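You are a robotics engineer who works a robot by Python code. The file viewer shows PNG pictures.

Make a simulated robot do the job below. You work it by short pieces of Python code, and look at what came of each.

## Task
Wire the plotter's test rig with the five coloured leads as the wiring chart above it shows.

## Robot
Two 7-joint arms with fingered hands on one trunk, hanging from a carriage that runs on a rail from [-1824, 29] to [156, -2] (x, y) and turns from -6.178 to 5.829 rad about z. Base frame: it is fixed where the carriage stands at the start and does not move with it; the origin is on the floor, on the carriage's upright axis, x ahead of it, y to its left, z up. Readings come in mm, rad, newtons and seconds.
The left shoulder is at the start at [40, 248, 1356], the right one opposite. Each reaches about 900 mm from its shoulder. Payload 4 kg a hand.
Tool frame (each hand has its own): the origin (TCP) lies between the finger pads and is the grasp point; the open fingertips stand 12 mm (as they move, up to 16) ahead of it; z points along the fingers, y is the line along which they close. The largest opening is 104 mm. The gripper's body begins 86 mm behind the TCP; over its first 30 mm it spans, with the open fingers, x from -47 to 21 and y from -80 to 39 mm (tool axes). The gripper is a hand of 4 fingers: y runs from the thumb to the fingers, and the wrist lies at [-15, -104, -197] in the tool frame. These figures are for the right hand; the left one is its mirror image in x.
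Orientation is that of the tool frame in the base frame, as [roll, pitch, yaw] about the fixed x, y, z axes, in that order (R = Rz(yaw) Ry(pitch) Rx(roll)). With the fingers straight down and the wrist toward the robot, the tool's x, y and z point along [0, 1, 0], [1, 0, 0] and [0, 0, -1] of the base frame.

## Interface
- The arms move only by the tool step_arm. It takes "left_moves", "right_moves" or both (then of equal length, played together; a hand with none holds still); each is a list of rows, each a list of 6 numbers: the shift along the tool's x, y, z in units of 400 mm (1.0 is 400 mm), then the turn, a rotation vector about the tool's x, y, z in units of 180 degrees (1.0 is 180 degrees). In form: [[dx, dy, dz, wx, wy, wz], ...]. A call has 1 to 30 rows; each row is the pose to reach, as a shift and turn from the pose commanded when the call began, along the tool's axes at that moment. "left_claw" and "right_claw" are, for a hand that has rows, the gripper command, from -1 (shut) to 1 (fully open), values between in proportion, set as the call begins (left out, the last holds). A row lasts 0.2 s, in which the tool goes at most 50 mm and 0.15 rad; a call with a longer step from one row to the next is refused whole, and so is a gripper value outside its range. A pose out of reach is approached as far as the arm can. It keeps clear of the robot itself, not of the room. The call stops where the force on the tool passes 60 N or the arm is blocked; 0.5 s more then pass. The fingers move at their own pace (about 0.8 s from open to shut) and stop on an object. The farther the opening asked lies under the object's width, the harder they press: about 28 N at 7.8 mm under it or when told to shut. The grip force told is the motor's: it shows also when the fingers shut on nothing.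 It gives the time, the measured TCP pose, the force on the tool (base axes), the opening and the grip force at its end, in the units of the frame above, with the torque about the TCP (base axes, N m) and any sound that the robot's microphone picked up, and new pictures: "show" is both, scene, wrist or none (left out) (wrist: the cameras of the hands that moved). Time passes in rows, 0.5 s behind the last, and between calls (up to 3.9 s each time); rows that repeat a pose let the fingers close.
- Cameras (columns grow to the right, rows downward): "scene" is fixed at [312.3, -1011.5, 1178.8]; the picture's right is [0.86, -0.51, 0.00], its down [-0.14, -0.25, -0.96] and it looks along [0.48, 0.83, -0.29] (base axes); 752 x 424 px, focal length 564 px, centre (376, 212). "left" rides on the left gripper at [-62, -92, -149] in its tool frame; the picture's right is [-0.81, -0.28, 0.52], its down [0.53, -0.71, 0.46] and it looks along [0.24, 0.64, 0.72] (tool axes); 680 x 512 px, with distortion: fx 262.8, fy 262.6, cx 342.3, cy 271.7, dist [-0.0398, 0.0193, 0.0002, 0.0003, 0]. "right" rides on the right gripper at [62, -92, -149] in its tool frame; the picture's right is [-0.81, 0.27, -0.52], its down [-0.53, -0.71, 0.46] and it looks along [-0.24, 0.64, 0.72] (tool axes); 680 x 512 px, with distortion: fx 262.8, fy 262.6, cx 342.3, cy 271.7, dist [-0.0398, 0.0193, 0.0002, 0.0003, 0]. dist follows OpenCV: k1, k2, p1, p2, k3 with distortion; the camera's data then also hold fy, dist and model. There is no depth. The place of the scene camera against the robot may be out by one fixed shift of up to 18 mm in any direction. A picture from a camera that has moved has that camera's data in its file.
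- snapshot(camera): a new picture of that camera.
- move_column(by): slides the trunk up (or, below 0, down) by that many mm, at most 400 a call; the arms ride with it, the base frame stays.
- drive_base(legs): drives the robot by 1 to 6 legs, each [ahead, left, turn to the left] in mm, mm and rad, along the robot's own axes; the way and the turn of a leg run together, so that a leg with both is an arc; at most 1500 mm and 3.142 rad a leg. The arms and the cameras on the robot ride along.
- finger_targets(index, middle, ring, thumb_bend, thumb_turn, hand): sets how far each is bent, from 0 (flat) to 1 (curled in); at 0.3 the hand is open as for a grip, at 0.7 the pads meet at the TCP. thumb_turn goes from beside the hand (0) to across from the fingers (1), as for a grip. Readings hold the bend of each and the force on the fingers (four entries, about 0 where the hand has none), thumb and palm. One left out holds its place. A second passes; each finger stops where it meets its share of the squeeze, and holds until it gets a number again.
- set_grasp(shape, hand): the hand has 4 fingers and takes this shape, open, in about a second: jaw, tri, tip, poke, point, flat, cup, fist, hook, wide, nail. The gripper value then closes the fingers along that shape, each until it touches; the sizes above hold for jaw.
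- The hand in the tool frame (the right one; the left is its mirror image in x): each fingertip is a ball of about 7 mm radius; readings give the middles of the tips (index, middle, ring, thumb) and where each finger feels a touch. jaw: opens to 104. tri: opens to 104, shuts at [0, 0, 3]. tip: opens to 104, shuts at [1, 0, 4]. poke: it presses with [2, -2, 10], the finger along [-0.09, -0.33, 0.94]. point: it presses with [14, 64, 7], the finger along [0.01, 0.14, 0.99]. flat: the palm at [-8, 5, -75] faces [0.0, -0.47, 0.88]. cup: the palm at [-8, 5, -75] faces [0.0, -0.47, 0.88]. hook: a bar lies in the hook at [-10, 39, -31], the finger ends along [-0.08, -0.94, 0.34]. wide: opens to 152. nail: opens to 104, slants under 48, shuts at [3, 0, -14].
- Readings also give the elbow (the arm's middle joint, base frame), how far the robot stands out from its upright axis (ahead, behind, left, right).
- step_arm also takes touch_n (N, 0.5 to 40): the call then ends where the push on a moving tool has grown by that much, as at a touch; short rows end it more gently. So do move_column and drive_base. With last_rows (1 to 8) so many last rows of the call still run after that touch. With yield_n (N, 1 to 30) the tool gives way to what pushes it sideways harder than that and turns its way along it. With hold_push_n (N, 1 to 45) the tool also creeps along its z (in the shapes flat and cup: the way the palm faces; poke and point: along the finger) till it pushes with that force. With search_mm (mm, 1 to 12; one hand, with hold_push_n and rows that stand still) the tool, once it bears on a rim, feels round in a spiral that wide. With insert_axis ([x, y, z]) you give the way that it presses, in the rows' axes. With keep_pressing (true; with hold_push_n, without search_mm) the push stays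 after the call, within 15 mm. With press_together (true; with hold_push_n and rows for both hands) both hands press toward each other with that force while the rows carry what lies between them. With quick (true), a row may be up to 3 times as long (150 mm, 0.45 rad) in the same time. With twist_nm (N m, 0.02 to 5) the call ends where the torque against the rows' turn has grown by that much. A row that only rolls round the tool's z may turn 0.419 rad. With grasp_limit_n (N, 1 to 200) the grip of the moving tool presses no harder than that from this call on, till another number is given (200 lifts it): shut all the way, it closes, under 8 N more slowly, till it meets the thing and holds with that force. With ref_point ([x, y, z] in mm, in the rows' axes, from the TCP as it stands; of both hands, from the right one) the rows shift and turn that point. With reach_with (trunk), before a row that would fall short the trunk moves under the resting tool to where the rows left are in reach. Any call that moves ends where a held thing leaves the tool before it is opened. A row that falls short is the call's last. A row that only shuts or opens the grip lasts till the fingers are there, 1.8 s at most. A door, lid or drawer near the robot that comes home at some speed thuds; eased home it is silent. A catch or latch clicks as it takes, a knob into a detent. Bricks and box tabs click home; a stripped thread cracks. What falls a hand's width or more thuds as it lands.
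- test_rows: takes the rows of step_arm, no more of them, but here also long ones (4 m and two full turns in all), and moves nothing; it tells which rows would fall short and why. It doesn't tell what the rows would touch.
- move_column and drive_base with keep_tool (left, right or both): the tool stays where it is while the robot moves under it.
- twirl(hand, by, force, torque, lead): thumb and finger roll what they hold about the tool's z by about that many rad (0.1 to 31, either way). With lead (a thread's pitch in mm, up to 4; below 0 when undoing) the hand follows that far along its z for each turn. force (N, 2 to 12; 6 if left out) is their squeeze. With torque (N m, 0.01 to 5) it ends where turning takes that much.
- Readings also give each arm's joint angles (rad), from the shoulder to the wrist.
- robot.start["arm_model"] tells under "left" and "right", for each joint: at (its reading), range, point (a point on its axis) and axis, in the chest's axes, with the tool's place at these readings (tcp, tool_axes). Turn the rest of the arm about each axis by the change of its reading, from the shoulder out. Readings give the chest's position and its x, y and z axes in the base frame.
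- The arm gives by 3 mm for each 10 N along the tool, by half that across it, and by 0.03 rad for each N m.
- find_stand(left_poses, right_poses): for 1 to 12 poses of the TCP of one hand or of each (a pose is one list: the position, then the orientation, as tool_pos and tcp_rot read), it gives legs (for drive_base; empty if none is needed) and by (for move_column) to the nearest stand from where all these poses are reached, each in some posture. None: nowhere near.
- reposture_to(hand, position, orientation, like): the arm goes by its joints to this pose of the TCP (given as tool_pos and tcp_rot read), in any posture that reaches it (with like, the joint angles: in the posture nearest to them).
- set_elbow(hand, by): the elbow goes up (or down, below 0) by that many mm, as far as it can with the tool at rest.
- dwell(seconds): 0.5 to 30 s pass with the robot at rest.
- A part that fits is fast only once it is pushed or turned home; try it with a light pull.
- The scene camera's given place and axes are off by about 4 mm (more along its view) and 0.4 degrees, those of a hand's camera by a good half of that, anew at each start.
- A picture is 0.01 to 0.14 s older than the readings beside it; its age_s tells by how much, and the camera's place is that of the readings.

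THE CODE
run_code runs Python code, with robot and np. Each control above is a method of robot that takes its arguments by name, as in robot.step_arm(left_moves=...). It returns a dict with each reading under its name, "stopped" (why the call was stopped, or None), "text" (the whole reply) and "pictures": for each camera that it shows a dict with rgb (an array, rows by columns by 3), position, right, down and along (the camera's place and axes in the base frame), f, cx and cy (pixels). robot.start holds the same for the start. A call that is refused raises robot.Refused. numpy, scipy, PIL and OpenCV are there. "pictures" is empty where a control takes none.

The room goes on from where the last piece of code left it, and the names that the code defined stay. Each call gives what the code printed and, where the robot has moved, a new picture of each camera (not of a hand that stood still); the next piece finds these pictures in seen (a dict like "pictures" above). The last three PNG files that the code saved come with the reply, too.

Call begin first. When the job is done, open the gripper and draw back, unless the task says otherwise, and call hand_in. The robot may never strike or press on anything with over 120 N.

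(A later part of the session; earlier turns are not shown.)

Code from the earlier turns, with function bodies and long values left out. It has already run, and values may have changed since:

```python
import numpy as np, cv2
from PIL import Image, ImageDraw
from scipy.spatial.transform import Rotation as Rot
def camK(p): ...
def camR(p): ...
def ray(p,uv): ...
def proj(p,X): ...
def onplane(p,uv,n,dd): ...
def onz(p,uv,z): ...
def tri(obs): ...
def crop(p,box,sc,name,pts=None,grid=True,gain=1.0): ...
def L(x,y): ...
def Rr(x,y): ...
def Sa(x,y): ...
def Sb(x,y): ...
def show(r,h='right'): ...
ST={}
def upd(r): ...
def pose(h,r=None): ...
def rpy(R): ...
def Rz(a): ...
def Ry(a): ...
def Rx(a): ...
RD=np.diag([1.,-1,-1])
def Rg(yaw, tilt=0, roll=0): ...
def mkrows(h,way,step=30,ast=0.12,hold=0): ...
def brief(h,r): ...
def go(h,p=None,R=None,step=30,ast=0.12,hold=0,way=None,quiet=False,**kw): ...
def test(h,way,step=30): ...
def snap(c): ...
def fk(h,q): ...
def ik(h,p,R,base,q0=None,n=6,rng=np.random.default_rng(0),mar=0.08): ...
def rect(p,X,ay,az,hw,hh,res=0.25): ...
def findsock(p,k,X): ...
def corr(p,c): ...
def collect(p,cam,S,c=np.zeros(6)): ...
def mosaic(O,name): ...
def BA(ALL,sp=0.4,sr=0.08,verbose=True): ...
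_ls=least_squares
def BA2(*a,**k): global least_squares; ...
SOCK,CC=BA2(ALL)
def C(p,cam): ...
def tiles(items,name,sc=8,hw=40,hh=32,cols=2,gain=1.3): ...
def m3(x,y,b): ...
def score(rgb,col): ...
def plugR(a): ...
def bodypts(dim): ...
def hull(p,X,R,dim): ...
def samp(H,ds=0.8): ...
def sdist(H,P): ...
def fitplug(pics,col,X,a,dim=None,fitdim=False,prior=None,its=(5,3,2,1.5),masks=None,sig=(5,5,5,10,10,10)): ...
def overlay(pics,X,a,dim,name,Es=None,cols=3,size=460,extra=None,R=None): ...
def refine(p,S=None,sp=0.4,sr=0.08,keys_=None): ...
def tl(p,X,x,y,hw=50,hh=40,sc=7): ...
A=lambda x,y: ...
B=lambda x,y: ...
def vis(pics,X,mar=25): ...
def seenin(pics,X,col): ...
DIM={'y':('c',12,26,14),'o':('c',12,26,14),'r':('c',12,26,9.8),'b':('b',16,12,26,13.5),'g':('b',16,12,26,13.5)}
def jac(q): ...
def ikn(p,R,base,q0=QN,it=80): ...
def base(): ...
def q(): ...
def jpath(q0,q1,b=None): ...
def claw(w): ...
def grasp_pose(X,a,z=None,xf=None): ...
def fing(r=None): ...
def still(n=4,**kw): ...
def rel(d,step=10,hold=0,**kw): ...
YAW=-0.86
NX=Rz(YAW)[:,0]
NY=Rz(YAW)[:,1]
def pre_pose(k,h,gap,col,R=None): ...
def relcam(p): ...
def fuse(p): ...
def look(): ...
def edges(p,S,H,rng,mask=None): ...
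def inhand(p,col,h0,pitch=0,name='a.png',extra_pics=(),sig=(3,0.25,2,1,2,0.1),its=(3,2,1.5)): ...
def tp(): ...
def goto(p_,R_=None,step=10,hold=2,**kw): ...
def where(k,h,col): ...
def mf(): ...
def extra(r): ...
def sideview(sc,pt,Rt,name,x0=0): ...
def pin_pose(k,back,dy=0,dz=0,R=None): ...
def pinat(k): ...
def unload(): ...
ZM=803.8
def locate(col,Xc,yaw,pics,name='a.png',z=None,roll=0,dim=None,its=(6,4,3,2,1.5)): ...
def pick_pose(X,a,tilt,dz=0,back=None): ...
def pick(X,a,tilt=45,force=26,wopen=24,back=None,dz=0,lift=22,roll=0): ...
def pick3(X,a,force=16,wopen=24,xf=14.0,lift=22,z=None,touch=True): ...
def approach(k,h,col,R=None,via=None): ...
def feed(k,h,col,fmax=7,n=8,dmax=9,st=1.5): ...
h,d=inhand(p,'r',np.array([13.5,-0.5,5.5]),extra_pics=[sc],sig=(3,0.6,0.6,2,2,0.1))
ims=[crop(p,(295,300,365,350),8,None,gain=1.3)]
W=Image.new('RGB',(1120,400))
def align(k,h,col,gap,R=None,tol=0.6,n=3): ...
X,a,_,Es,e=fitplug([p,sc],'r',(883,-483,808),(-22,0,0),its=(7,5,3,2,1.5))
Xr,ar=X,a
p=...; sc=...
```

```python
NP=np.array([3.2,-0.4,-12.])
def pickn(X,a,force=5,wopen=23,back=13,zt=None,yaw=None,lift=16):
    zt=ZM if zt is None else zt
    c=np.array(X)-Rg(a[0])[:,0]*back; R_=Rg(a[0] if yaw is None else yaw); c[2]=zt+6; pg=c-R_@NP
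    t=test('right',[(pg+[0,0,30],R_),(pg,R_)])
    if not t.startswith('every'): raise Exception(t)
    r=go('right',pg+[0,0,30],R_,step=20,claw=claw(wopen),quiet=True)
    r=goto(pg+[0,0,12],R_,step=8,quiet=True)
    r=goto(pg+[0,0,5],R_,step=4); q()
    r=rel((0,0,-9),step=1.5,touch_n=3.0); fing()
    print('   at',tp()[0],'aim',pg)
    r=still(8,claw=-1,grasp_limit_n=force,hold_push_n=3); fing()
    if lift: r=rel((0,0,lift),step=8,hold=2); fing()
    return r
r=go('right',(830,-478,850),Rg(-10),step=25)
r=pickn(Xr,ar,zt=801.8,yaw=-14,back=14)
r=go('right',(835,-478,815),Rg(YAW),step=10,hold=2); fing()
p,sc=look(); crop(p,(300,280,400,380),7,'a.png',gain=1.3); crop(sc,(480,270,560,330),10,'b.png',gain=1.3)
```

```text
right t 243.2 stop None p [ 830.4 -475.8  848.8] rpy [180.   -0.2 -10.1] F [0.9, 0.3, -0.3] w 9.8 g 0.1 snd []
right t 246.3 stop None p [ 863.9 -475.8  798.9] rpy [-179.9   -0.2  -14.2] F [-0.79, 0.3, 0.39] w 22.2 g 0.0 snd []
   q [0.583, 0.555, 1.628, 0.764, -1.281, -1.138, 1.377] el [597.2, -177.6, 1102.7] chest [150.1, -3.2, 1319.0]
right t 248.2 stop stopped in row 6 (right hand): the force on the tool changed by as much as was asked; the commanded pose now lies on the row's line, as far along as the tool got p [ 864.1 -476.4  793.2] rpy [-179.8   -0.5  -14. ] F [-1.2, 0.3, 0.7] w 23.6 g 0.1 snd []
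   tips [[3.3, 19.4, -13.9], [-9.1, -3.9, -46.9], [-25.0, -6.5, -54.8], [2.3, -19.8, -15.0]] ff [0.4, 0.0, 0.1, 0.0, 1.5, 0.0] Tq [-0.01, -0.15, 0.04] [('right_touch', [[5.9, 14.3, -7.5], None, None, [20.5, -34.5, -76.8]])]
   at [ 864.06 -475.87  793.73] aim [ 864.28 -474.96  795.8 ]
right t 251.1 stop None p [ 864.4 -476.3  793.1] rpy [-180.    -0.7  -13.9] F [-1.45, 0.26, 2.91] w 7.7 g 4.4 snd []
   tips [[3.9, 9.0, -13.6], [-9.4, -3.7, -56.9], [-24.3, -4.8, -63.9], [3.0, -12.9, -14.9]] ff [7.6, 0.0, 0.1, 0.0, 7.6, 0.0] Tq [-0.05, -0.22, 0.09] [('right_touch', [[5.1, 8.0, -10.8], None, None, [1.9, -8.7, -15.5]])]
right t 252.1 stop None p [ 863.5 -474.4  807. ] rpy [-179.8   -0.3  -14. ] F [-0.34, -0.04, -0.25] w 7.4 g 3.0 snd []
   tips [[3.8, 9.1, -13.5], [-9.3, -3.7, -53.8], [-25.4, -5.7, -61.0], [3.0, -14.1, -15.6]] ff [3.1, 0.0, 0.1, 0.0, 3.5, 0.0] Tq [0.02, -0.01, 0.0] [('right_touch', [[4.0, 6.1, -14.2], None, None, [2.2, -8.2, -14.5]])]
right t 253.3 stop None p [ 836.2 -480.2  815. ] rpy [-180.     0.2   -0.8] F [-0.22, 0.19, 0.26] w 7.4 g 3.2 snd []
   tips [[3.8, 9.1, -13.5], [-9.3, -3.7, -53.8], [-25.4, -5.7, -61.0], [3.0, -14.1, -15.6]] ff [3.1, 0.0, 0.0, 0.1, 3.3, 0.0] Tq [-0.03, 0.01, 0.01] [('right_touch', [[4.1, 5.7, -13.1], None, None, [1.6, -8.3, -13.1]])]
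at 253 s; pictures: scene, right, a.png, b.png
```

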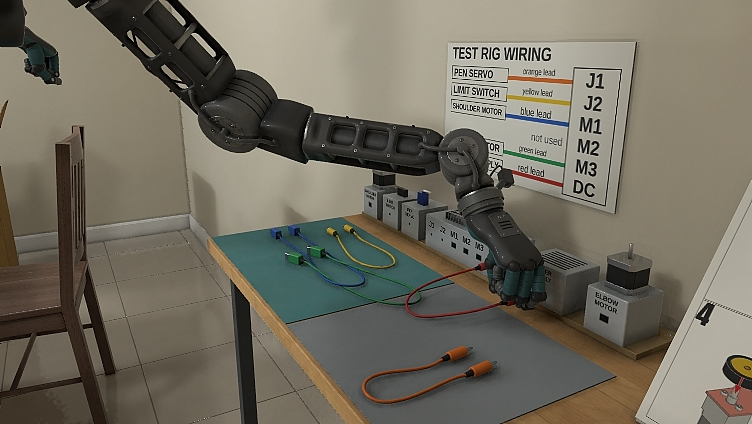

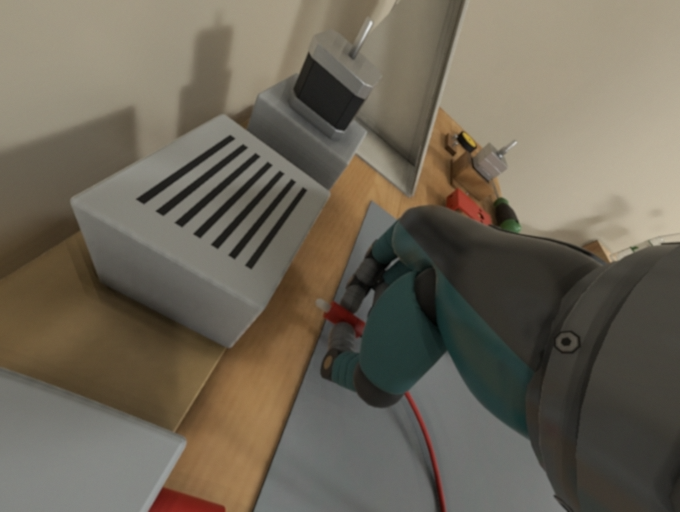

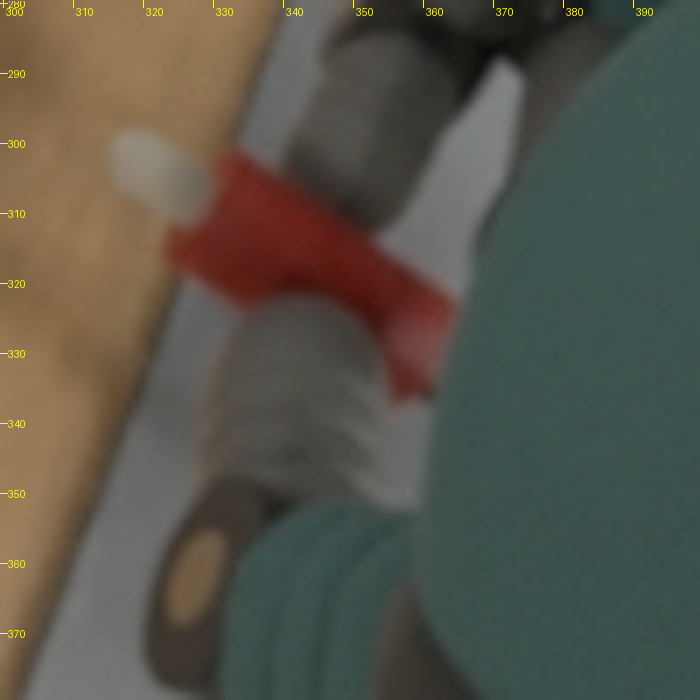

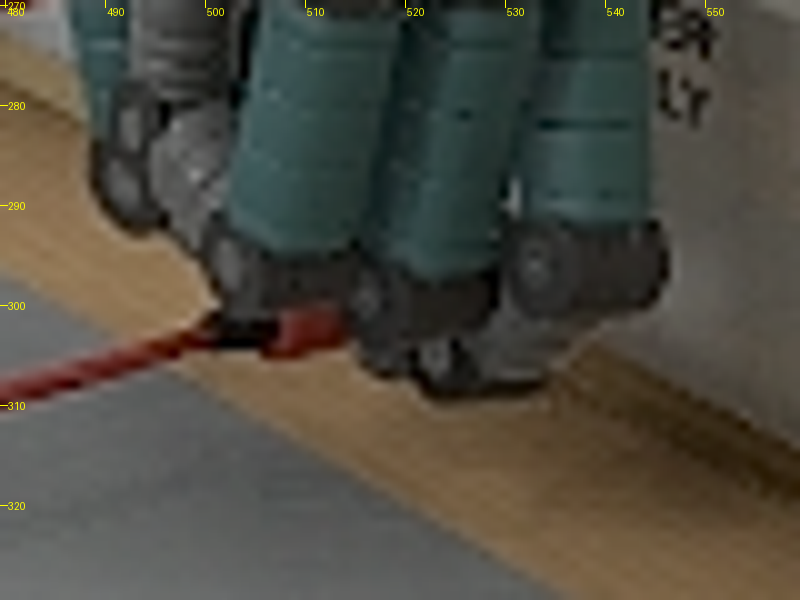

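```python
def inhand(p,col,h0,pitch=0,name='a.png',extra_pics=(),sig=(3,0.6,0.6,5,3,0.1),its=(5,3,2,1.5),nail=True):
    pt,Rt=p['tool']; Rp=Rt@RD@Ry(-pitch); h0=np.array(h0,float)
    e_=Rot.from_matrix(Rp).as_euler('ZYX',degrees=True); a=np.array([e_[0],-e_[1],e_[2]])
    th=np.array(ST['right_fingertips'][3])
    p['skip']=[(proj(p,pt+Rt@(h0+[2,0,0])),6.5 if col in 'ryo' else 9),(proj(p,pt+Rt@(th+[0,0,-2])),14)]+([] if nail else [(proj(p,pt+Rt@np.array([0.3,-14,-8])),13)])
    def prior(x):
        hh=Rt.T@(x[:3]-pt-plugR(x[3:6])[:,0]*13); return (hh-(h0-[13,0,0]))/np.array(sig[:3])*2
    X2,a2,_,Es,e=fitplug([p],col,pt+Rt@h0,a,prior=prior,its=its,sig=(50,50,50)+tuple(sig[3:]))
    h=Rt.T@(X2-pt); d=Rt.T@plugR(a2)[:,0]
    print('in tool',h,'dir deg y,z',np.degrees(d[1:]),e)
    overlay([p]+list(extra_pics),X2,a2,DIM[col],name,Es+[np.zeros((0,2))]*len(extra_pics),size=600)
    return h,d
h,d=inhand(p,'r',(17,-2,-14),extra_pics=[sc])
r=still(6,claw=-1,grasp_limit_n=14); fing()
r=upd(robot.dwell(seconds=3)); fing()
p,sc=look(); h,d=inhand(p,'r',(17,-2,-13.5),extra_pics=[sc],name='b.png')
```

```text
in tool [ 17.97  -1.35 -14.13] dir deg y,z [ 2.94 -0.81] [0.18]
right t 254.5 stop None p [ 836.2 -479.9  814.9] rpy [180.    0.2  -1. ] F [0.34, 0.28, 0.07] w 6.6 g 6.3 snd []
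   tips [[3.8, 9.3, -14.4], [-8.8, -2.0, -58.9], [-25.1, -4.2, -65.1], [2.4, -12.8, -15.5]] ff [5.6, 0.1, 0.0, 0.1, 5.7, 0.0] Tq [-0.02, -0.02, -0.01] [('right_touch', [[3.9, 3.9, -13.9], None, None, [1.5, -8.1, -13.3]])]
   tips [[3.8, 9.3, -14.4], [-8.8, -2.0, -58.9], [-25.1, -4.2, -65.1], [2.4, -12.8, -15.5]] ff [5.6, 0.0, 0.0, 0.1, 5.8, 0.0] Tq [-0.01, -0.01, 0.01] [('right_touch', [[4.2, 3.8, -12.3], None, None, [1.8, -8.2, -14.3]])]
in tool [ 17.54  -1.73 -13.63] dir deg y,z [ 0.55 -0.18] [0.19]
at 258 s; pictures: scene, a.png, b.png
```

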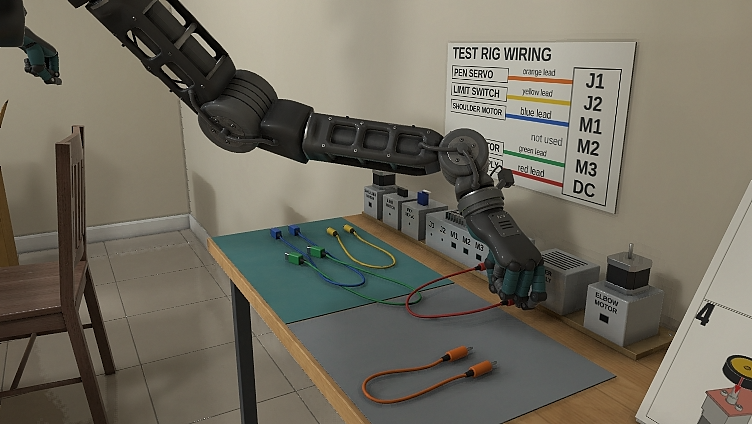

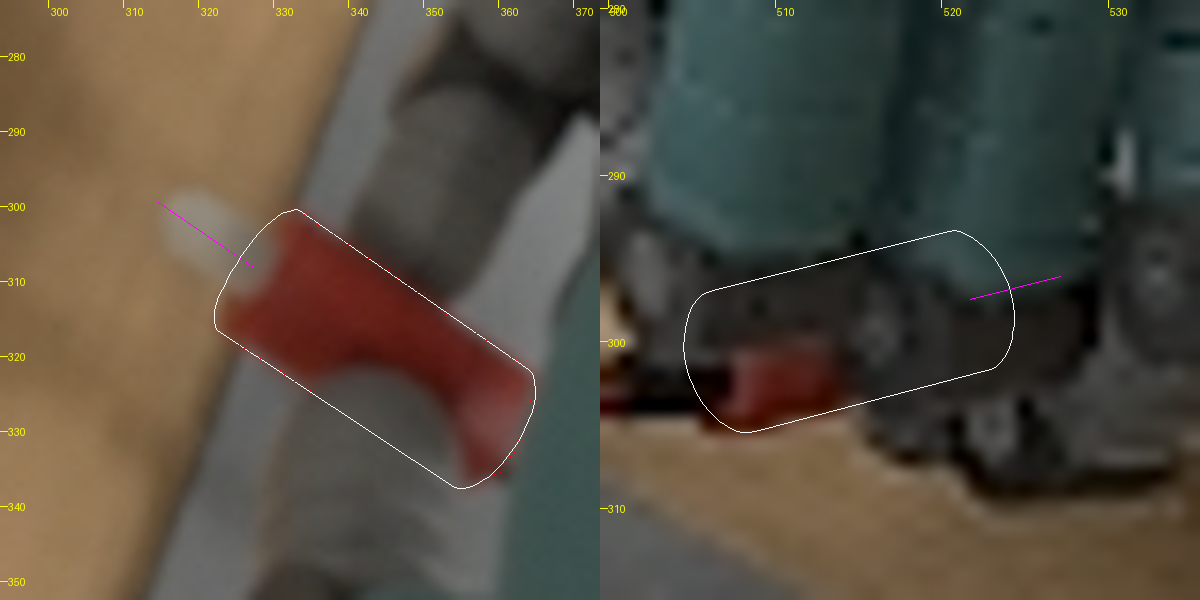

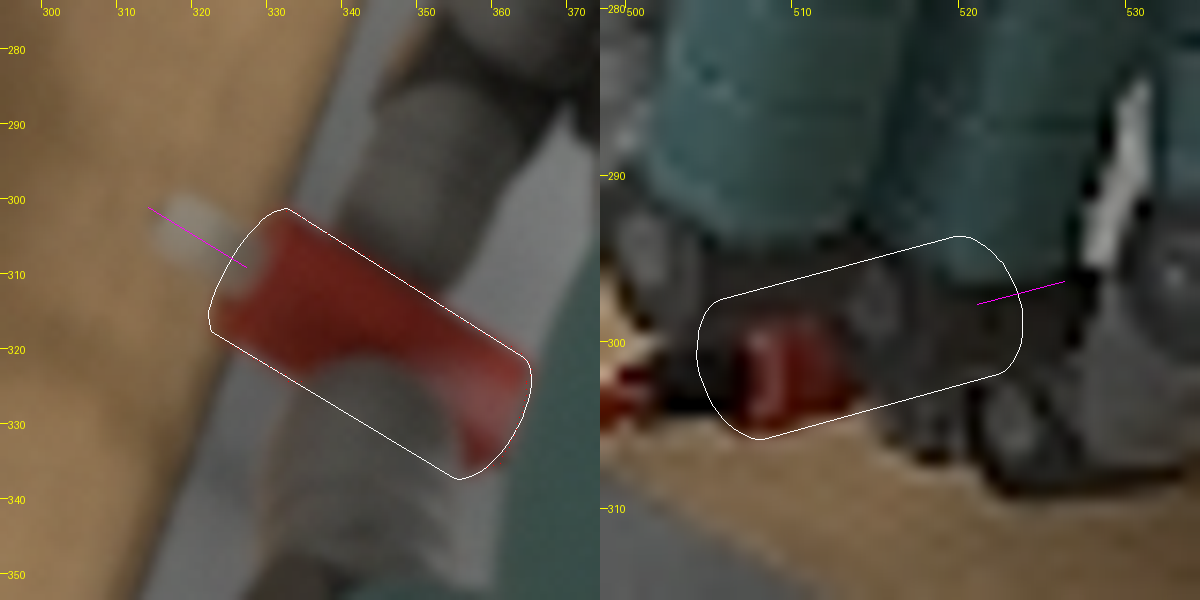

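```python
def tipv(k,h,d,col):
    pf,Rf=tp(); tip=pf+Rf@(np.array(h)+np.array(d)*DIM[col][-1])-SOCK[k]; v=np.array([tip@NX,tip@NY,tip[2]]); return v
def runup(k,h,d,col,R_=None,gap=2.5,back=11,n=4,tol=0.55):
    R_=Rg(YAW) if R_ is None else R_
    tipt=np.array(h)+np.array(d)*DIM[col][-1]
    r=goto(SOCK[k]-NX*(gap+back)-R_@tipt,R_,quiet=True,step=10); print('   start',tipv(k,h,d,col))
    for i in range(n):
        vs=[]
        r=rel(NX*(back-3),step=1.6,hold=1,quiet=True); vs.append(tipv(k,h,d,col))
        r=rel(NX*np.clip(-gap-vs[0][0],1,4),step=1.5,hold=1,quiet=True); vs.append(tipv(k,h,d,col))
        v=np.mean(vs,0); v[0]=vs[1][0]; print('   run',vs,ST['right_force'])
        if (abs(v[1])<tol and abs(v[2])<tol) or i==n-1: break
        r=rel(-NX*(back+gap+v[0])-NY*v[1]*0.9-np.array([0,0,v[2]*0.9]),step=4,hold=1,quiet=True)
    return v
v=runup('PW',h,d,'r'); fing()
```

```text
start [-13.92   0.98   1.37]
   run [array([-4.75,  1.17, -0.4 ]), array([-3.6 ,  1.25,  0.16])] [-0.7, 0.2, -0.1]
   run [array([-4.41, -1.02,  0.4 ]), array([-3.56,  0.81, -0.05])] [0.8, -0.1, 1.0]
   tips [[3.8, 9.3, -14.4], [-8.8, -2.0, -58.9], [-25.1, -4.2, -65.1], [3.0, -13.3, -15.1]] ff [5.4, 0.1, 0.0, 0.0, 5.5, 0.0] Tq [-0.02, 0.01, 0.0] [('right_touch', [[5.1, 3.1, -12.7], None, None, [2.0, -8.1, -13.8]])]
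at 264 s; pictures: scene, right
```

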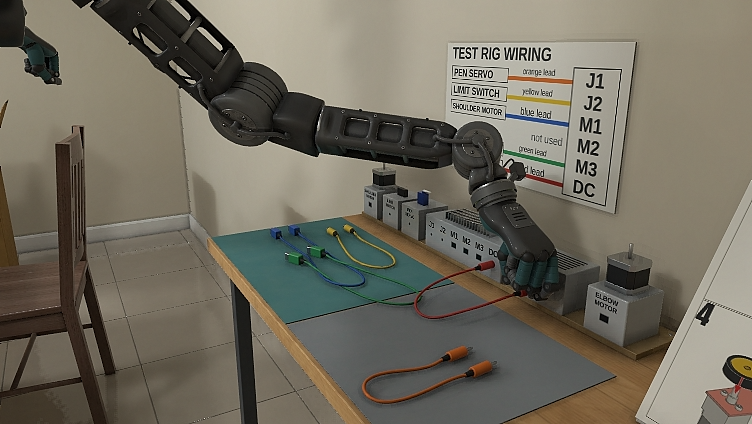

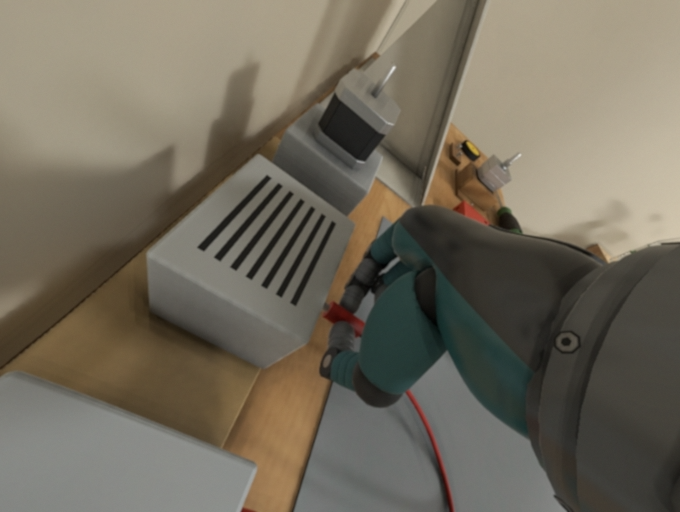

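```python
ZT=866.0
def gray(p): return cv2.cvtColor(p['rgb'],cv2.COLOR_RGB2GRAY)
p0_=fuse(snap('right')); g0=gray(p0_)
m=np.zeros(g0.shape,np.uint8); m[150:320,185:345]=1
pts=cv2.goodFeaturesToTrack(g0,30,0.05,6,mask=m)
X3=np.array([onz(p0_,u[0],ZT) for u in pts]); pt0=p0_['tool'][0]
def vispos():
    p=fuse(snap('right')); n,stt,er=cv2.calcOpticalFlowPyrLK(g0,gray(p),pts,None,winSize=(13,13),maxLevel=3)
    ok=stt[:,0]>0
    f=lambda c:np.r_[((proj(corr(p,c),X3[ok])-n[ok,0])/0.3).ravel(),c/np.array([3]*3+[0.08]*3)]
    c=_ls(f,np.zeros(6),loss='soft_l1').x; q_=corr(p,c)
    X=p['tool'][0]+p['tool'][1]@np.array([27,-2,-14]); Xc=camR(p).T@(X-p['position']); X2=q_['position']+camR(q_)@Xc
    return X-SOCK['PW'],X2-SOCK['PW']
print(vispos())
for dd in (-3,-3,-3,1.5,1.5,1.5,1.5,1.5,1.5):
    r=rel(NX*dd,step=1.5,hold=2,quiet=True); print(dd,*vispos())
```

```text
(array([-3.88,  1.23,  0.29]), array([-3.86,  1.25,  0.37]))
-3 [-6.7   0.58  0.51] [-6.69  0.4  -0.46]
-3 [-10.23  -0.4    0.08] [-9.58  0.59 -0.69]
-3 [-12.99   0.4    0.9 ] [ -9.22 -11.29 -12.15]
1.5 [-12.06   0.23   0.35] [-9.66 -9.77 -9.58]
1.5 [-9.26 -0.15 -0.63] [-9.81  0.26 -1.4 ]
1.5 [-7.96  0.5   0.87] [-8.42  1.12  0.42]
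1.5 [-6.73 -0.66  0.42] [-6.57  0.55 -0.03]
1.5 [-5.54  0.03 -0.15] [-5.44  1.14 -0.39]
1.5 [-3.83  1.1   0.17] [-3.96  1.82  0.43]
at 271 s; pictures: scene
```

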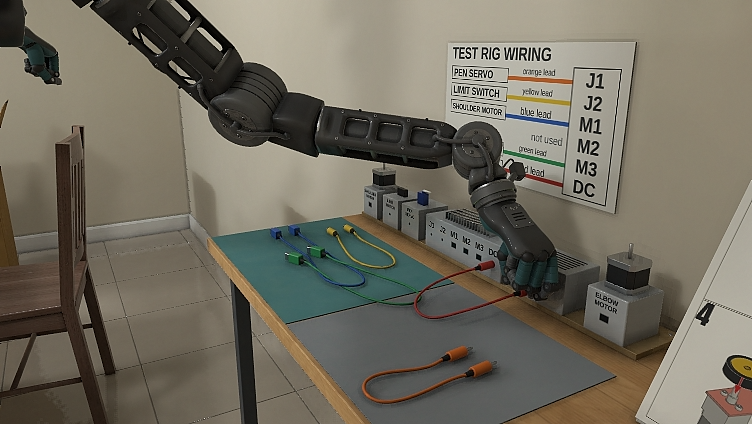

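```python
def feed2(k,h,d,col,fmax=4,n=8,dmax=7,st=1.5,box=(300,280,390,360),gain=0.25):
    ims=[]
    v=tipv(k,h,d,col)
    for i in range(n):
        r=rel(NX*st-(NY*np.clip(v[1]*gain,-.4,.4)+np.array([0,0,np.clip(v[2]*gain,-.4,.4)]))*(v[0]<1),step=1.5,hold=3,quiet=True)
        v=tipv(k,h,d,col); F_=np.array(r.get('right_mean force',r['right_force'])); print(i,'tip',v,'F',F_,'w',r['right_grip_width'],'g',r['right_grip_force'],r['stopped'],r.get('heard'))
        ims.append(crop(snap('right'),box,4,None,gain=1.3))
        if r['stopped'] or -F_@NX>fmax or v[0]>dmax: break
    fing()
    w,hh=ims[0].size; W=Image.new('RGB',(w*4,hh*((len(ims)+3)//4)))
    for i,im in enumerate(ims): W.paste(im,(w*(i%4),hh*(i//4)))
    W.save('a.png'); return v
v=feed2('PW',h,d,'r',fmax=2.5)
```

```text
0 tip [-2.31  0.23 -0.32] F [-0.13 -0.13 -0.01] w 6.5 g 5.8 None None
1 tip [ 0.47 -0.27  0.64] F [-0.09 -0.07  0.18] w 6.5 g 6.0 None None
2 tip [ 2.13 -0.34  0.23] F [-0.19 -0.17 -0.08] w 6.5 g 6.4 None None
3 tip [ 3.41  0.63 -0.64] F [-1.58  0.   -0.09] w 6.5 g 6.0 None None
4 tip [4.78 0.39 0.08] F [-2.31  0.19  0.06] w 6.3 g 13.8 None None
5 tip [ 4.27 -0.12  0.38] F [-3.73  0.44  0.63] w 6.3 g 14.0 None None
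   tips [[3.8, 9.3, -14.4], [-8.8, -2.0, -58.9], [-25.1, -4.2, -65.1], [2.7, -12.2, -16.5]] ff [11.6, 0.0, 0.0, 0.0, 11.9, 0.0] Tq [0.01, -0.05, -0.01] [('right_touch', [[2.6, 3.9, -11.6], None, None, [1.9, -6.6, -14.1]])]
at 278 s; pictures: scene, right, a.png
```

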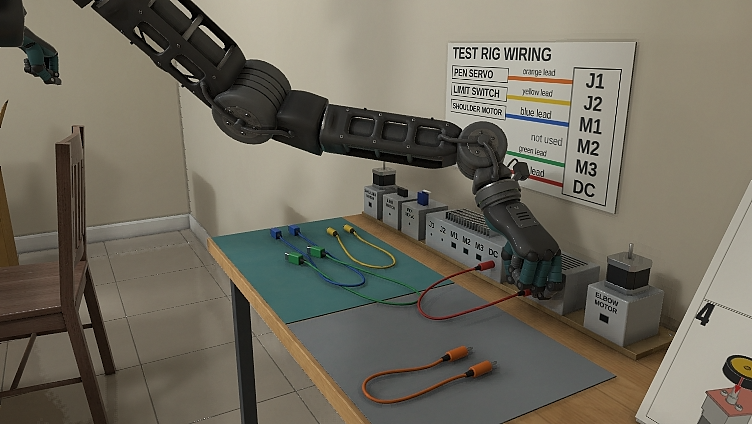

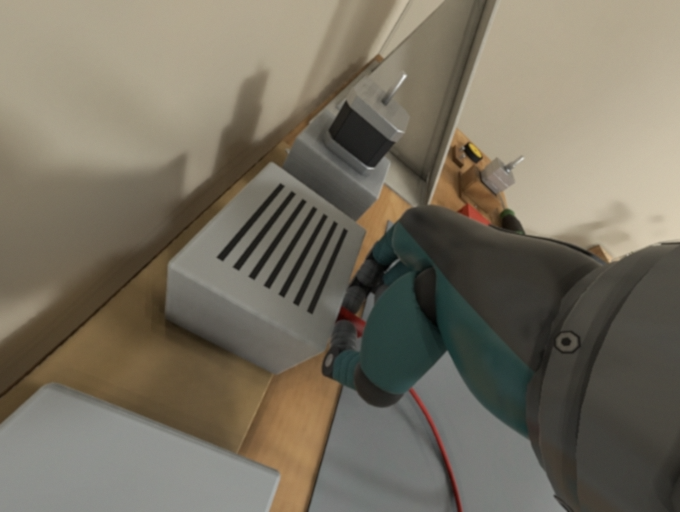

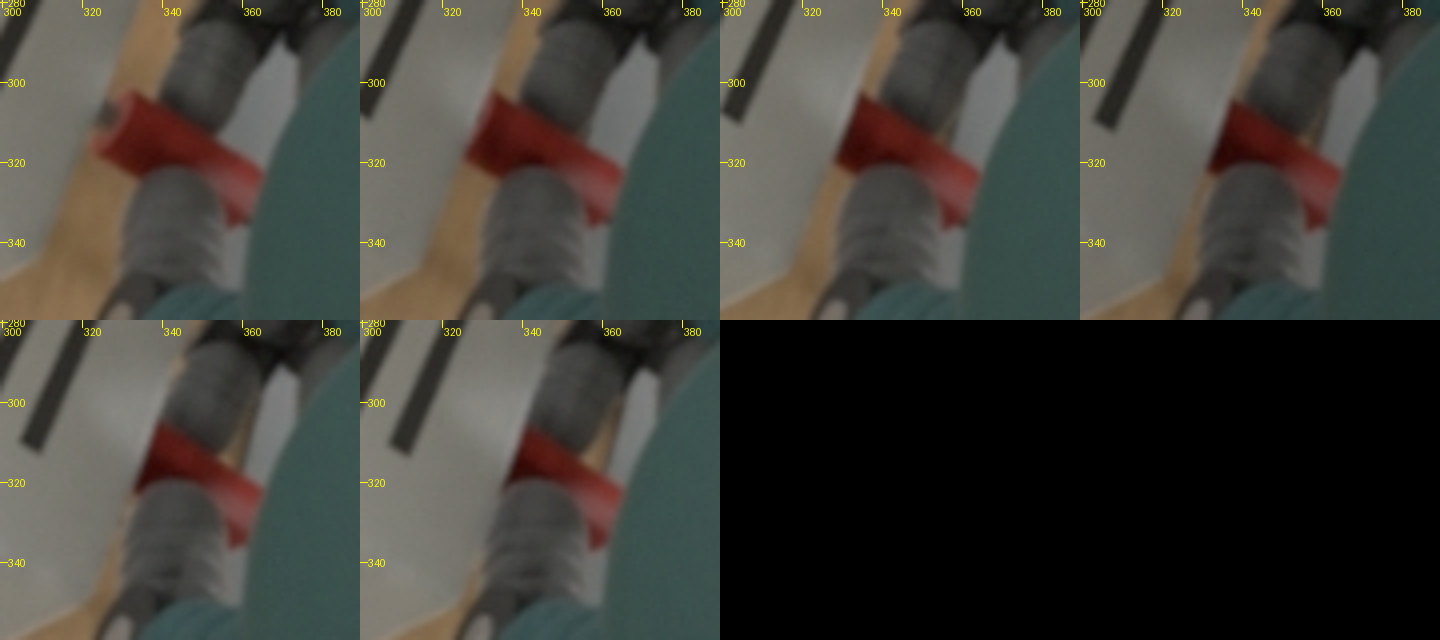

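```python
def push(k,h,d,col,fmax=15,n=12,st=2.0,limit=26,after=1):
    snapd=False; left=after
    for i in range(n):
        v=tipv(k,h,d,col)
        r=rel(NX*st-NY*np.clip(v[1]*.3,-.5,.5)-np.array([0,0,np.clip(v[2]*.3,-.5,.5)]),step=1.5,hold=3,quiet=True,grasp_limit_n=limit)
        v=tipv(k,h,d,col); F_=np.array(r.get('right_mean force',r['right_force'])); tips=r['right_fingertips']
        print(i,'tip',v,'F',F_,'w',r['right_grip_width'],'g',r['right_grip_force'],r['stopped'],r.get('heard'),tips[0],tips[3])
        if r.get('heard'): snapd=True
        if snapd:
            if left==0: break
            left-=1
        if r['stopped'] or -F_@NX>fmax: break
    return snapd
push('PW',h,d,'r',fmax=14,n=8); fing()
```

```text
0 tip [ 6.08 -0.34 -0.32] F [-4.89 -0.67  0.29] w 5.4 g 26.0 None None [4.7, 9.2, -13.3] [2.4, -11.2, -16.4]
1 tip [ 7.8  -1.44 -0.5 ] F [-6.96 -0.79  0.64] w 5.3 g 26.1 None None [4.7, 9.2, -13.3] [2.4, -11.2, -16.4]
2 tip [ 7.64 -0.28 -0.19] F [-8.54 -1.31  1.09] w 5.3 g 26.4 None None [4.7, 9.2, -13.3] [2.4, -11.2, -16.4]
3 tip [ 8.22 -0.33 -0.33] F [-10.78  -0.56   0.96] w 5.4 g 26.2 None None [4.1, 9.0, -13.6] [2.4, -11.2, -16.4]
4 tip [ 8.53 -0.35 -0.36] F [-12.    -0.55   0.89] w 5.4 g 26.0 None None [4.1, 9.0, -13.6] [2.4, -11.2, -16.4]
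5 tip [12.95 -1.47  0.11] F [-9.45 -0.53  0.84] w 5.4 g 25.5 None snap [4.1, 9.0, -13.6] [2.4, -11.2, -16.4]
6 tip [13.23 -1.61 -0.28] F [-12.52   0.86   2.46] w 5.4 g 26.3 None None [4.1, 9.0, -13.6] [3.1, -12.4, -16.4]
   tips [[4.1, 9.0, -13.6], [-8.8, -2.0, -58.9], [-25.1, -4.2, -65.1], [3.1, -12.4, -16.4]] ff [23.8, 0.0, 0.0, 0.0, 23.3, 0.0] Tq [-0.06, -0.19, 0.02] [('right_touch', [[2.7, 4.3, -12.3], None, None, [1.7, -7.3, -15.2]])]
at 286 s; pictures: scene, right
```

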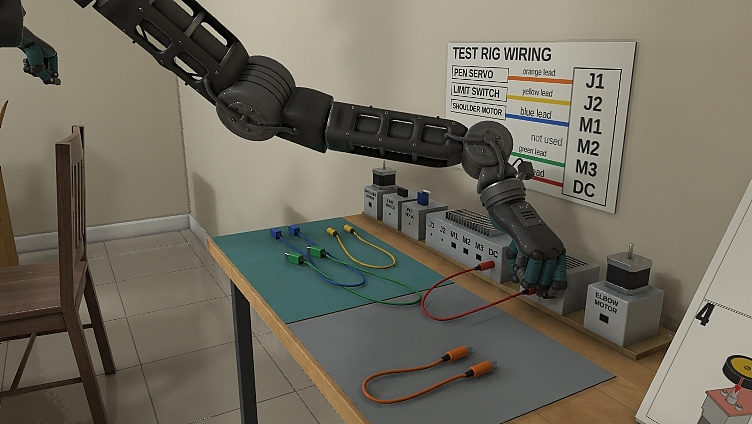

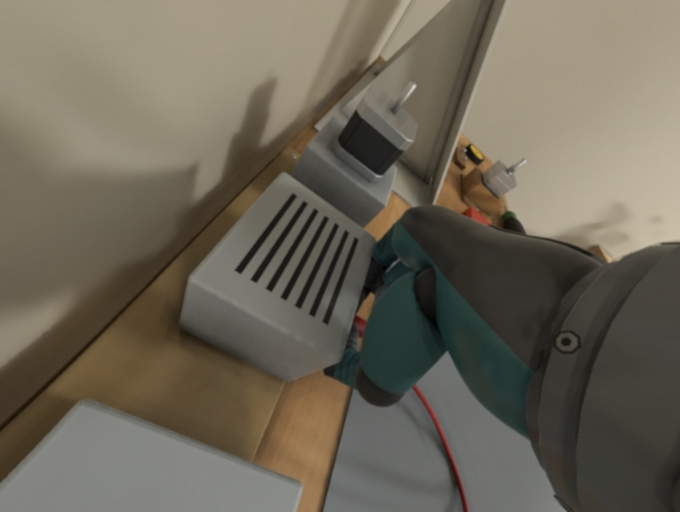

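```python
def check(k,col,name='a.png',view=None,roll=0):
    if view is not None:
        r=go('right',view[0],view[1],step=25,hold=2,quiet=True)
    p,sc=look(); p=refine(p)
    X2,a2,_,Es,e=fitplug([p,sc],col,SOCK[k]-NX*0.5,(YAW,0,roll)); dd=X2-SOCK[k]; print(k,'front vs socket',np.array([dd@NX,dd@NY,dd[2]]),a2,e); overlay([p,sc],X2,a2,DIM[col],name,Es,size=500,extra=SOCK[k])
def release(w=21,up=32):
    unload(); r=still(4,claw=claw(w)); r=go('right',way=[(pose('right')[0]-NX*3+[0,0,10],None),(pose('right')[0]-NX*8+[0,0,up],None)],step=6)
release()
check('PW','r',view=((800,-510,875),Rg(30,10))); q()
```

```text
right t 286.9 stop None p [ 875.5 -481.1  823.7] rpy [179.9   0.3  -0.8] F [-4.44, -1.5, -0.37] w 5.4 g 26.0 snd []
right t 287.8 stop None p [ 875.2 -479.6  823.3] rpy [179.9   0.3  -0.8] F [-2.18, -3.08, -1.09] w 5.4 g 26.1 snd []
right t 289.4 stop None p [ 875.9 -478.7  824.3] rpy [180.    0.3  -0.8] F [-0.91, -0.68, 0.04] w 21.6 g 0.0 snd []
right t 291.0 stop None p [ 868.4 -476.   855.6] rpy [180.    0.3  -0.8] F [-0.1, 0.8, -0.6] w 21.6 g 0.1 snd []
PW front vs socket [-0.19  0.02 -0.03] [-1.41  1.21 -0.54] [0.22, 0.09]
   q [0.44, 0.288, 1.801, 1.562, -0.3, -1.073, -0.028] el [530.2, -137.8, 1041.5] chest [151.0, -2.3, 1320.1]
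at 293 s; pictures: scene, right, a.png
```

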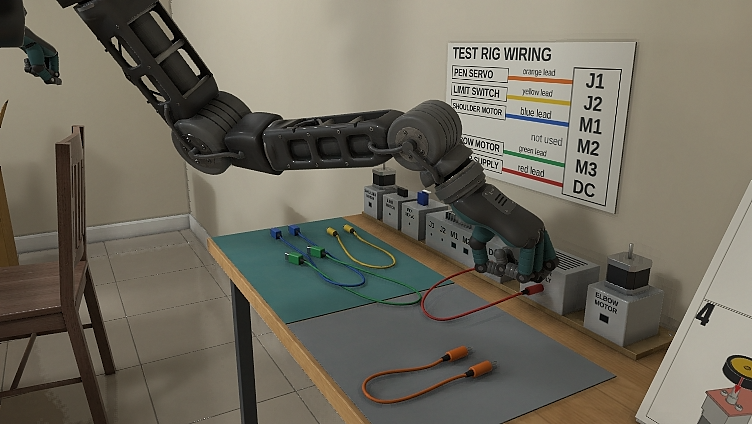

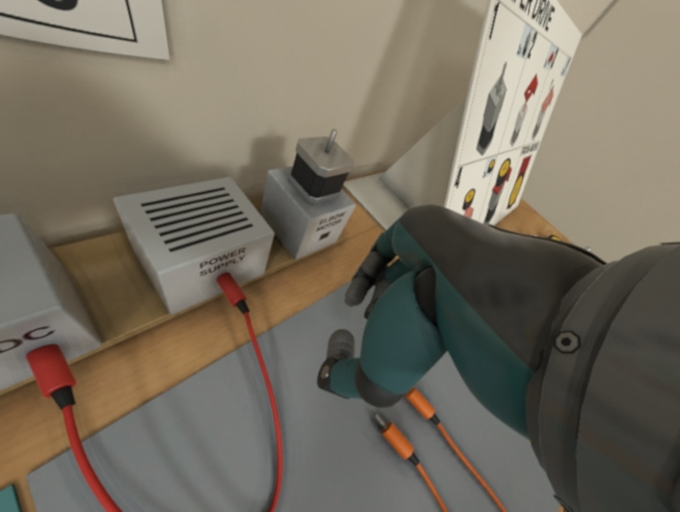

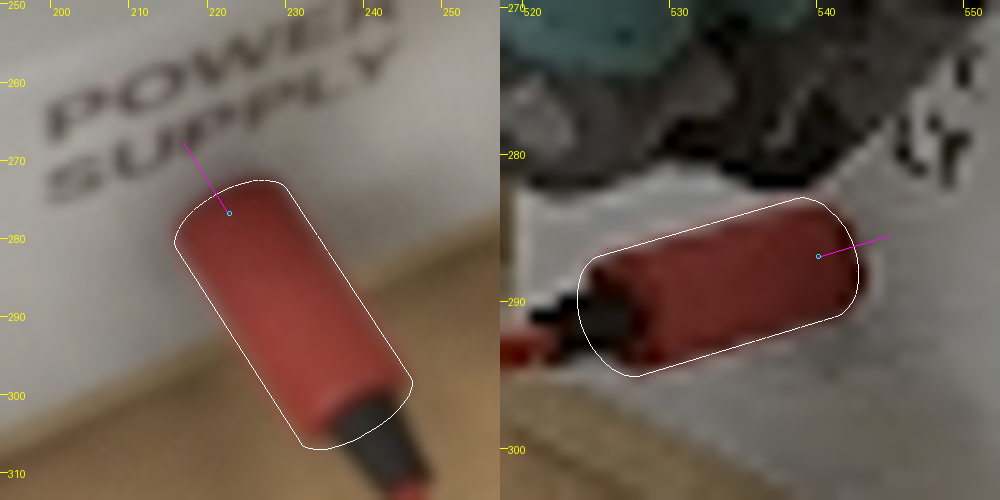

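```python
r=go('right',(790,-400,900),Rg(50),step=30,quiet=True)
r=upd(robot.set_grasp(shape='tri',hand='right'))
r=go('right',(800,-75,850),Rg(88),step=30,hold=3,claw=claw(21)); q()
p,sc=look(); p=refine(p)
Xy1,ay1=locate('y',(817,-23),87,[p,sc],'a.png'); Xy2,ay2=locate('y',(779,-22),88,[p,sc],'b.png')
```

```text
right t 298.1 stop None p [803.1 -72.6 850.5] rpy [-179.8    0.2   87.9] F [-0.19, 0.04, -0.16] w 20.8 g 0.1 snd []
   q [-0.218, 0.168, 0.464, 1.913, -0.042, -1.206, 0.487] el [377.7, -222.2, 1006.4] chest [151.1, -2.1, 1320.7]
plug front [816.52 -10.41 809.79] angles [90.03  0.08 -0.01] [0.17, 0.11]
plug front [777.79 -10.57 809.82] angles [90.16 -0.02  0.01] [0.21, 0.14]
at 298 s; pictures: scene, right, a.png, b.png
```

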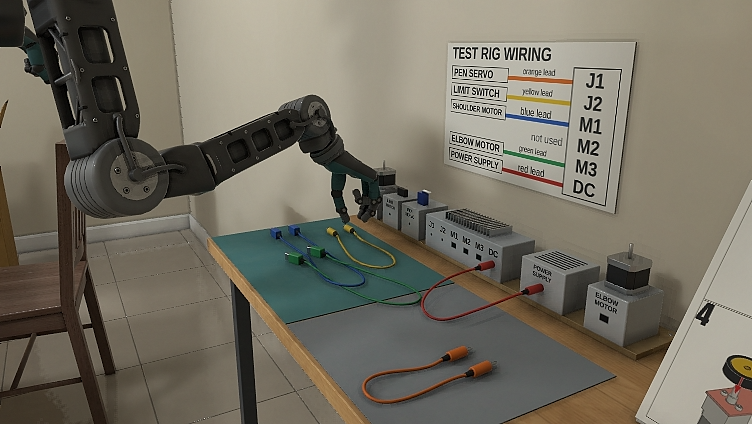

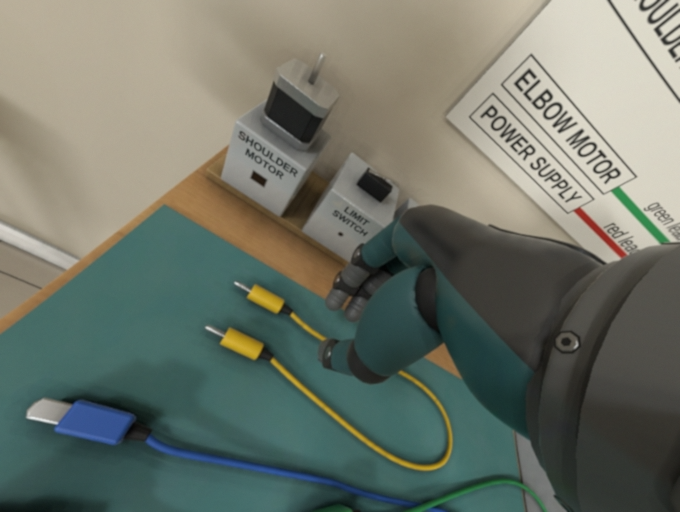

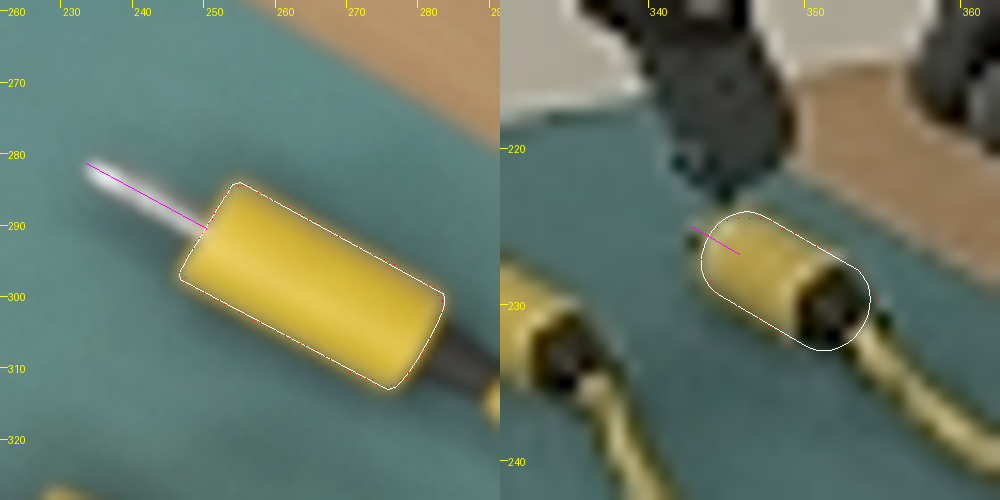

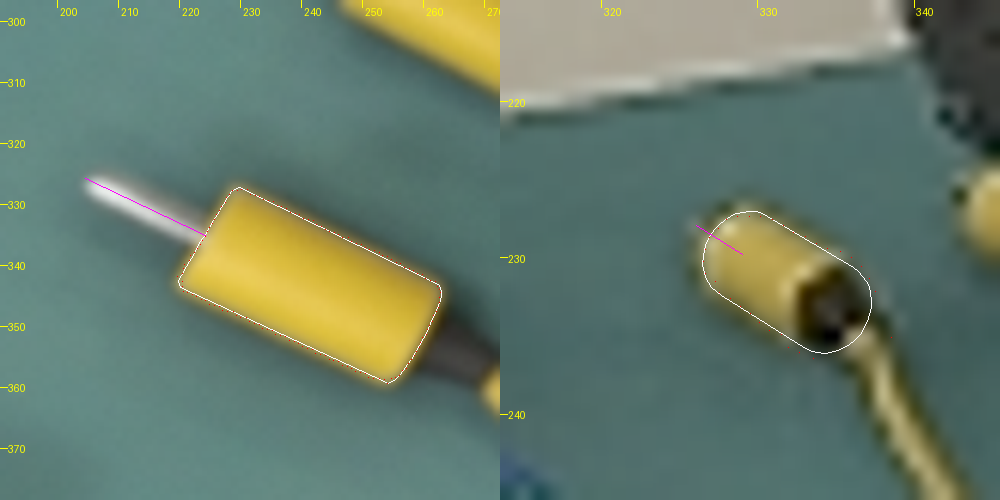

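```python
r=pick3(Xy1,ay1,force=6,wopen=21,xf=13.5,lift=25)
r=go('right',(830,-100,850),Rg(35),step=12,ast=0.08); fing(); q()
```

```text
right t 300.1 stop None p [815.5 -23.2 822.2] rpy [-180.    -0.1   90.1] F [-0.17, 0.21, -0.3] w 20.8 g 0.1 snd []
   q [-0.143, 0.209, 0.333, 1.775, -0.091, -1.145, 0.579] el [403.8, -210.3, 1005.4] chest [151.3, -2.8, 1319.8]
right t 301.8 stop None p [816.6 -25.3 814.3] rpy [-180.    -0.1   90.1] F [0.3, -0.3, -0.5] w 20.8 g 0.0 snd []
   tips [[8.8, 17.5, 4.0], [-9.7, 18.1, 3.5], [-25.0, -7.2, -55.2], [-0.4, -18.1, 3.5]] ff [0.0, 0.0, 0.0, 0.0, 0.0, 0.0] Tq [-0.01, 0.03, 0.01] [('right_touch', [[2.4, 3.7, -12.3], None, None, [3.1, -6.6, -14.1]])]
   at [816.34 -25.23 814.48] aim [816.53 -23.91 815.3 ]
right t 303.8 stop None p [816.5 -25.3 814.5] rpy [-180.    -0.1   90.1] F [0.02, -0.08, 0.51] w 8.1 g 5.9 snd []
   tips [[9.3, 9.6, 3.9], [-10.1, 10.1, 2.9], [-25.4, -5.6, -64.4], [-0.3, -12.7, 2.8]] ff [2.9, 1.9, 0.0, 0.0, 5.6, 0.1] Tq [0.0, -0.02, -0.03] [('right_touch', [[9.6, 4.1, 4.6], [-9.0, 5.6, 5.2], None, [-0.1, -6.9, 4.5]])]
right t 305.3 stop None p [815.8 -25.5 839.9] rpy [-180.    -0.1   90.1] F [0.1, -0.48, 0.03] w 8.0 g 6.2 snd []
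   tips [[9.3, 9.6, 3.9], [-9.1, 9.6, 3.9], [-24.8, -5.2, -66.0], [-0.3, -12.7, 2.8]] ff [2.9, 1.7, 0.0, 0.0, 4.9, 0.0] Tq [0.06, -0.01, 0.0] [('right_touch', [[8.9, 4.4, 6.0], [-8.8, 5.3, 6.0], None, [-0.4, -7.2, 4.4]])]
right t 308.4 stop None p [831.8 -99.5 848.5] rpy [-179.9   -0.1   35.1] F [-0.5, 0.7, -0.3] w 8.2 g 5.7 snd []
   tips [[8.8, 9.4, 4.2], [-8.7, 10.3, 4.2], [-24.8, -5.2, -66.0], [1.0, -11.4, 1.9]] ff [2.9, 2.1, 0.0, 0.0, 5.1, 0.0] Tq [-0.01, 0.0, 0.02] [('right_touch', [[9.5, 5.1, 6.6], [-9.0, 4.5, 4.3], None, [1.0, -6.1, 4.6]])]
   q [0.033, 0.215, 0.374, 1.665, -0.443, -1.639, 1.328] el [441.2, -172.9, 1003.8] chest [150.6, -1.8, 1320.4]
at 308 s; pictures: scene, right
```

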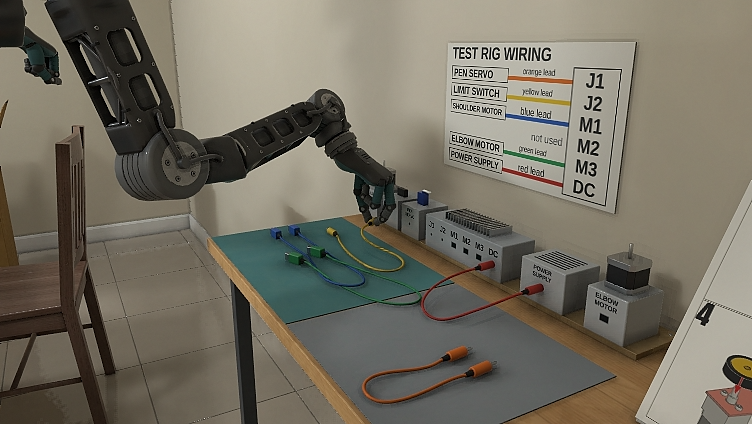

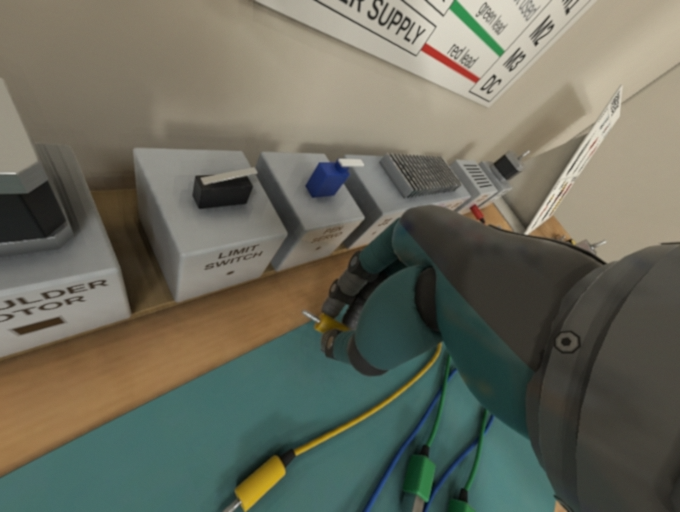

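```python
r=go('right',way=[((850,-170,850),Rg(5)),((832,-237,835),Rg(3))],step=12,ast=0.08); fing(); q()
def putdown(z=815.5,w=23,up=28):
    p0=pose('right')[0]
    r=go('right',(p0[0],p0[1],z+5),step=8,hold=1,quiet=True)
    r=rel((0,0,-8),step=1.5,touch_n=1.5)
    r=still(5,claw=claw(w))
    r=rel((0,0,up),step=7,hold=1)
putdown()
```

```text
right t 311.3 stop None p [ 831.1 -238.4  835.8] rpy [180.   -0.1   3. ] F [-1.5, 0.5, -0.3] w 7.9 g 6.5 snd []
   tips [[9.2, 10.2, 4.1], [-8.9, 9.9, 3.8], [-24.8, -5.2, -66.0], [-0.8, -11.7, 3.3]] ff [2.8, 1.7, 0.0, 0.1, 5.0, 0.1] Tq [0.0, 0.03, 0.03] [('right_touch', [[9.0, 4.4, 5.9], [-9.4, 5.6, 5.5], None, [0.3, -7.0, 4.5]])]
   q [0.068, 0.257, 0.651, 1.503, -0.49, -1.744, 1.564] el [461.7, -185.7, 1011.1] chest [150.6, -1.9, 1320.8]
right t 313.9 stop stopped in row 6 (right hand): the force on the tool changed by as much as was asked; the commanded pose now lies on the row's line, as far along as the tool got p [ 831.2 -236.5  816.3] rpy [179.9  -0.1   3. ] F [0.1, 0.2, 0.8] w 7.1 g 6.7 snd []
right t 315.7 stop None p [ 831.1 -236.5  816. ] rpy [179.9  -0.1   3. ] F [-0.01, 0.11, 0.25] w 22.5 g 0.0 snd []
right t 316.9 stop None p [ 830.3 -236.8  843.1] rpy [179.9  -0.1   3. ] F [-0.1, -1.1, 0.7] w 22.5 g 0.0 snd []
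at 317 s; pictures: scene, right
```

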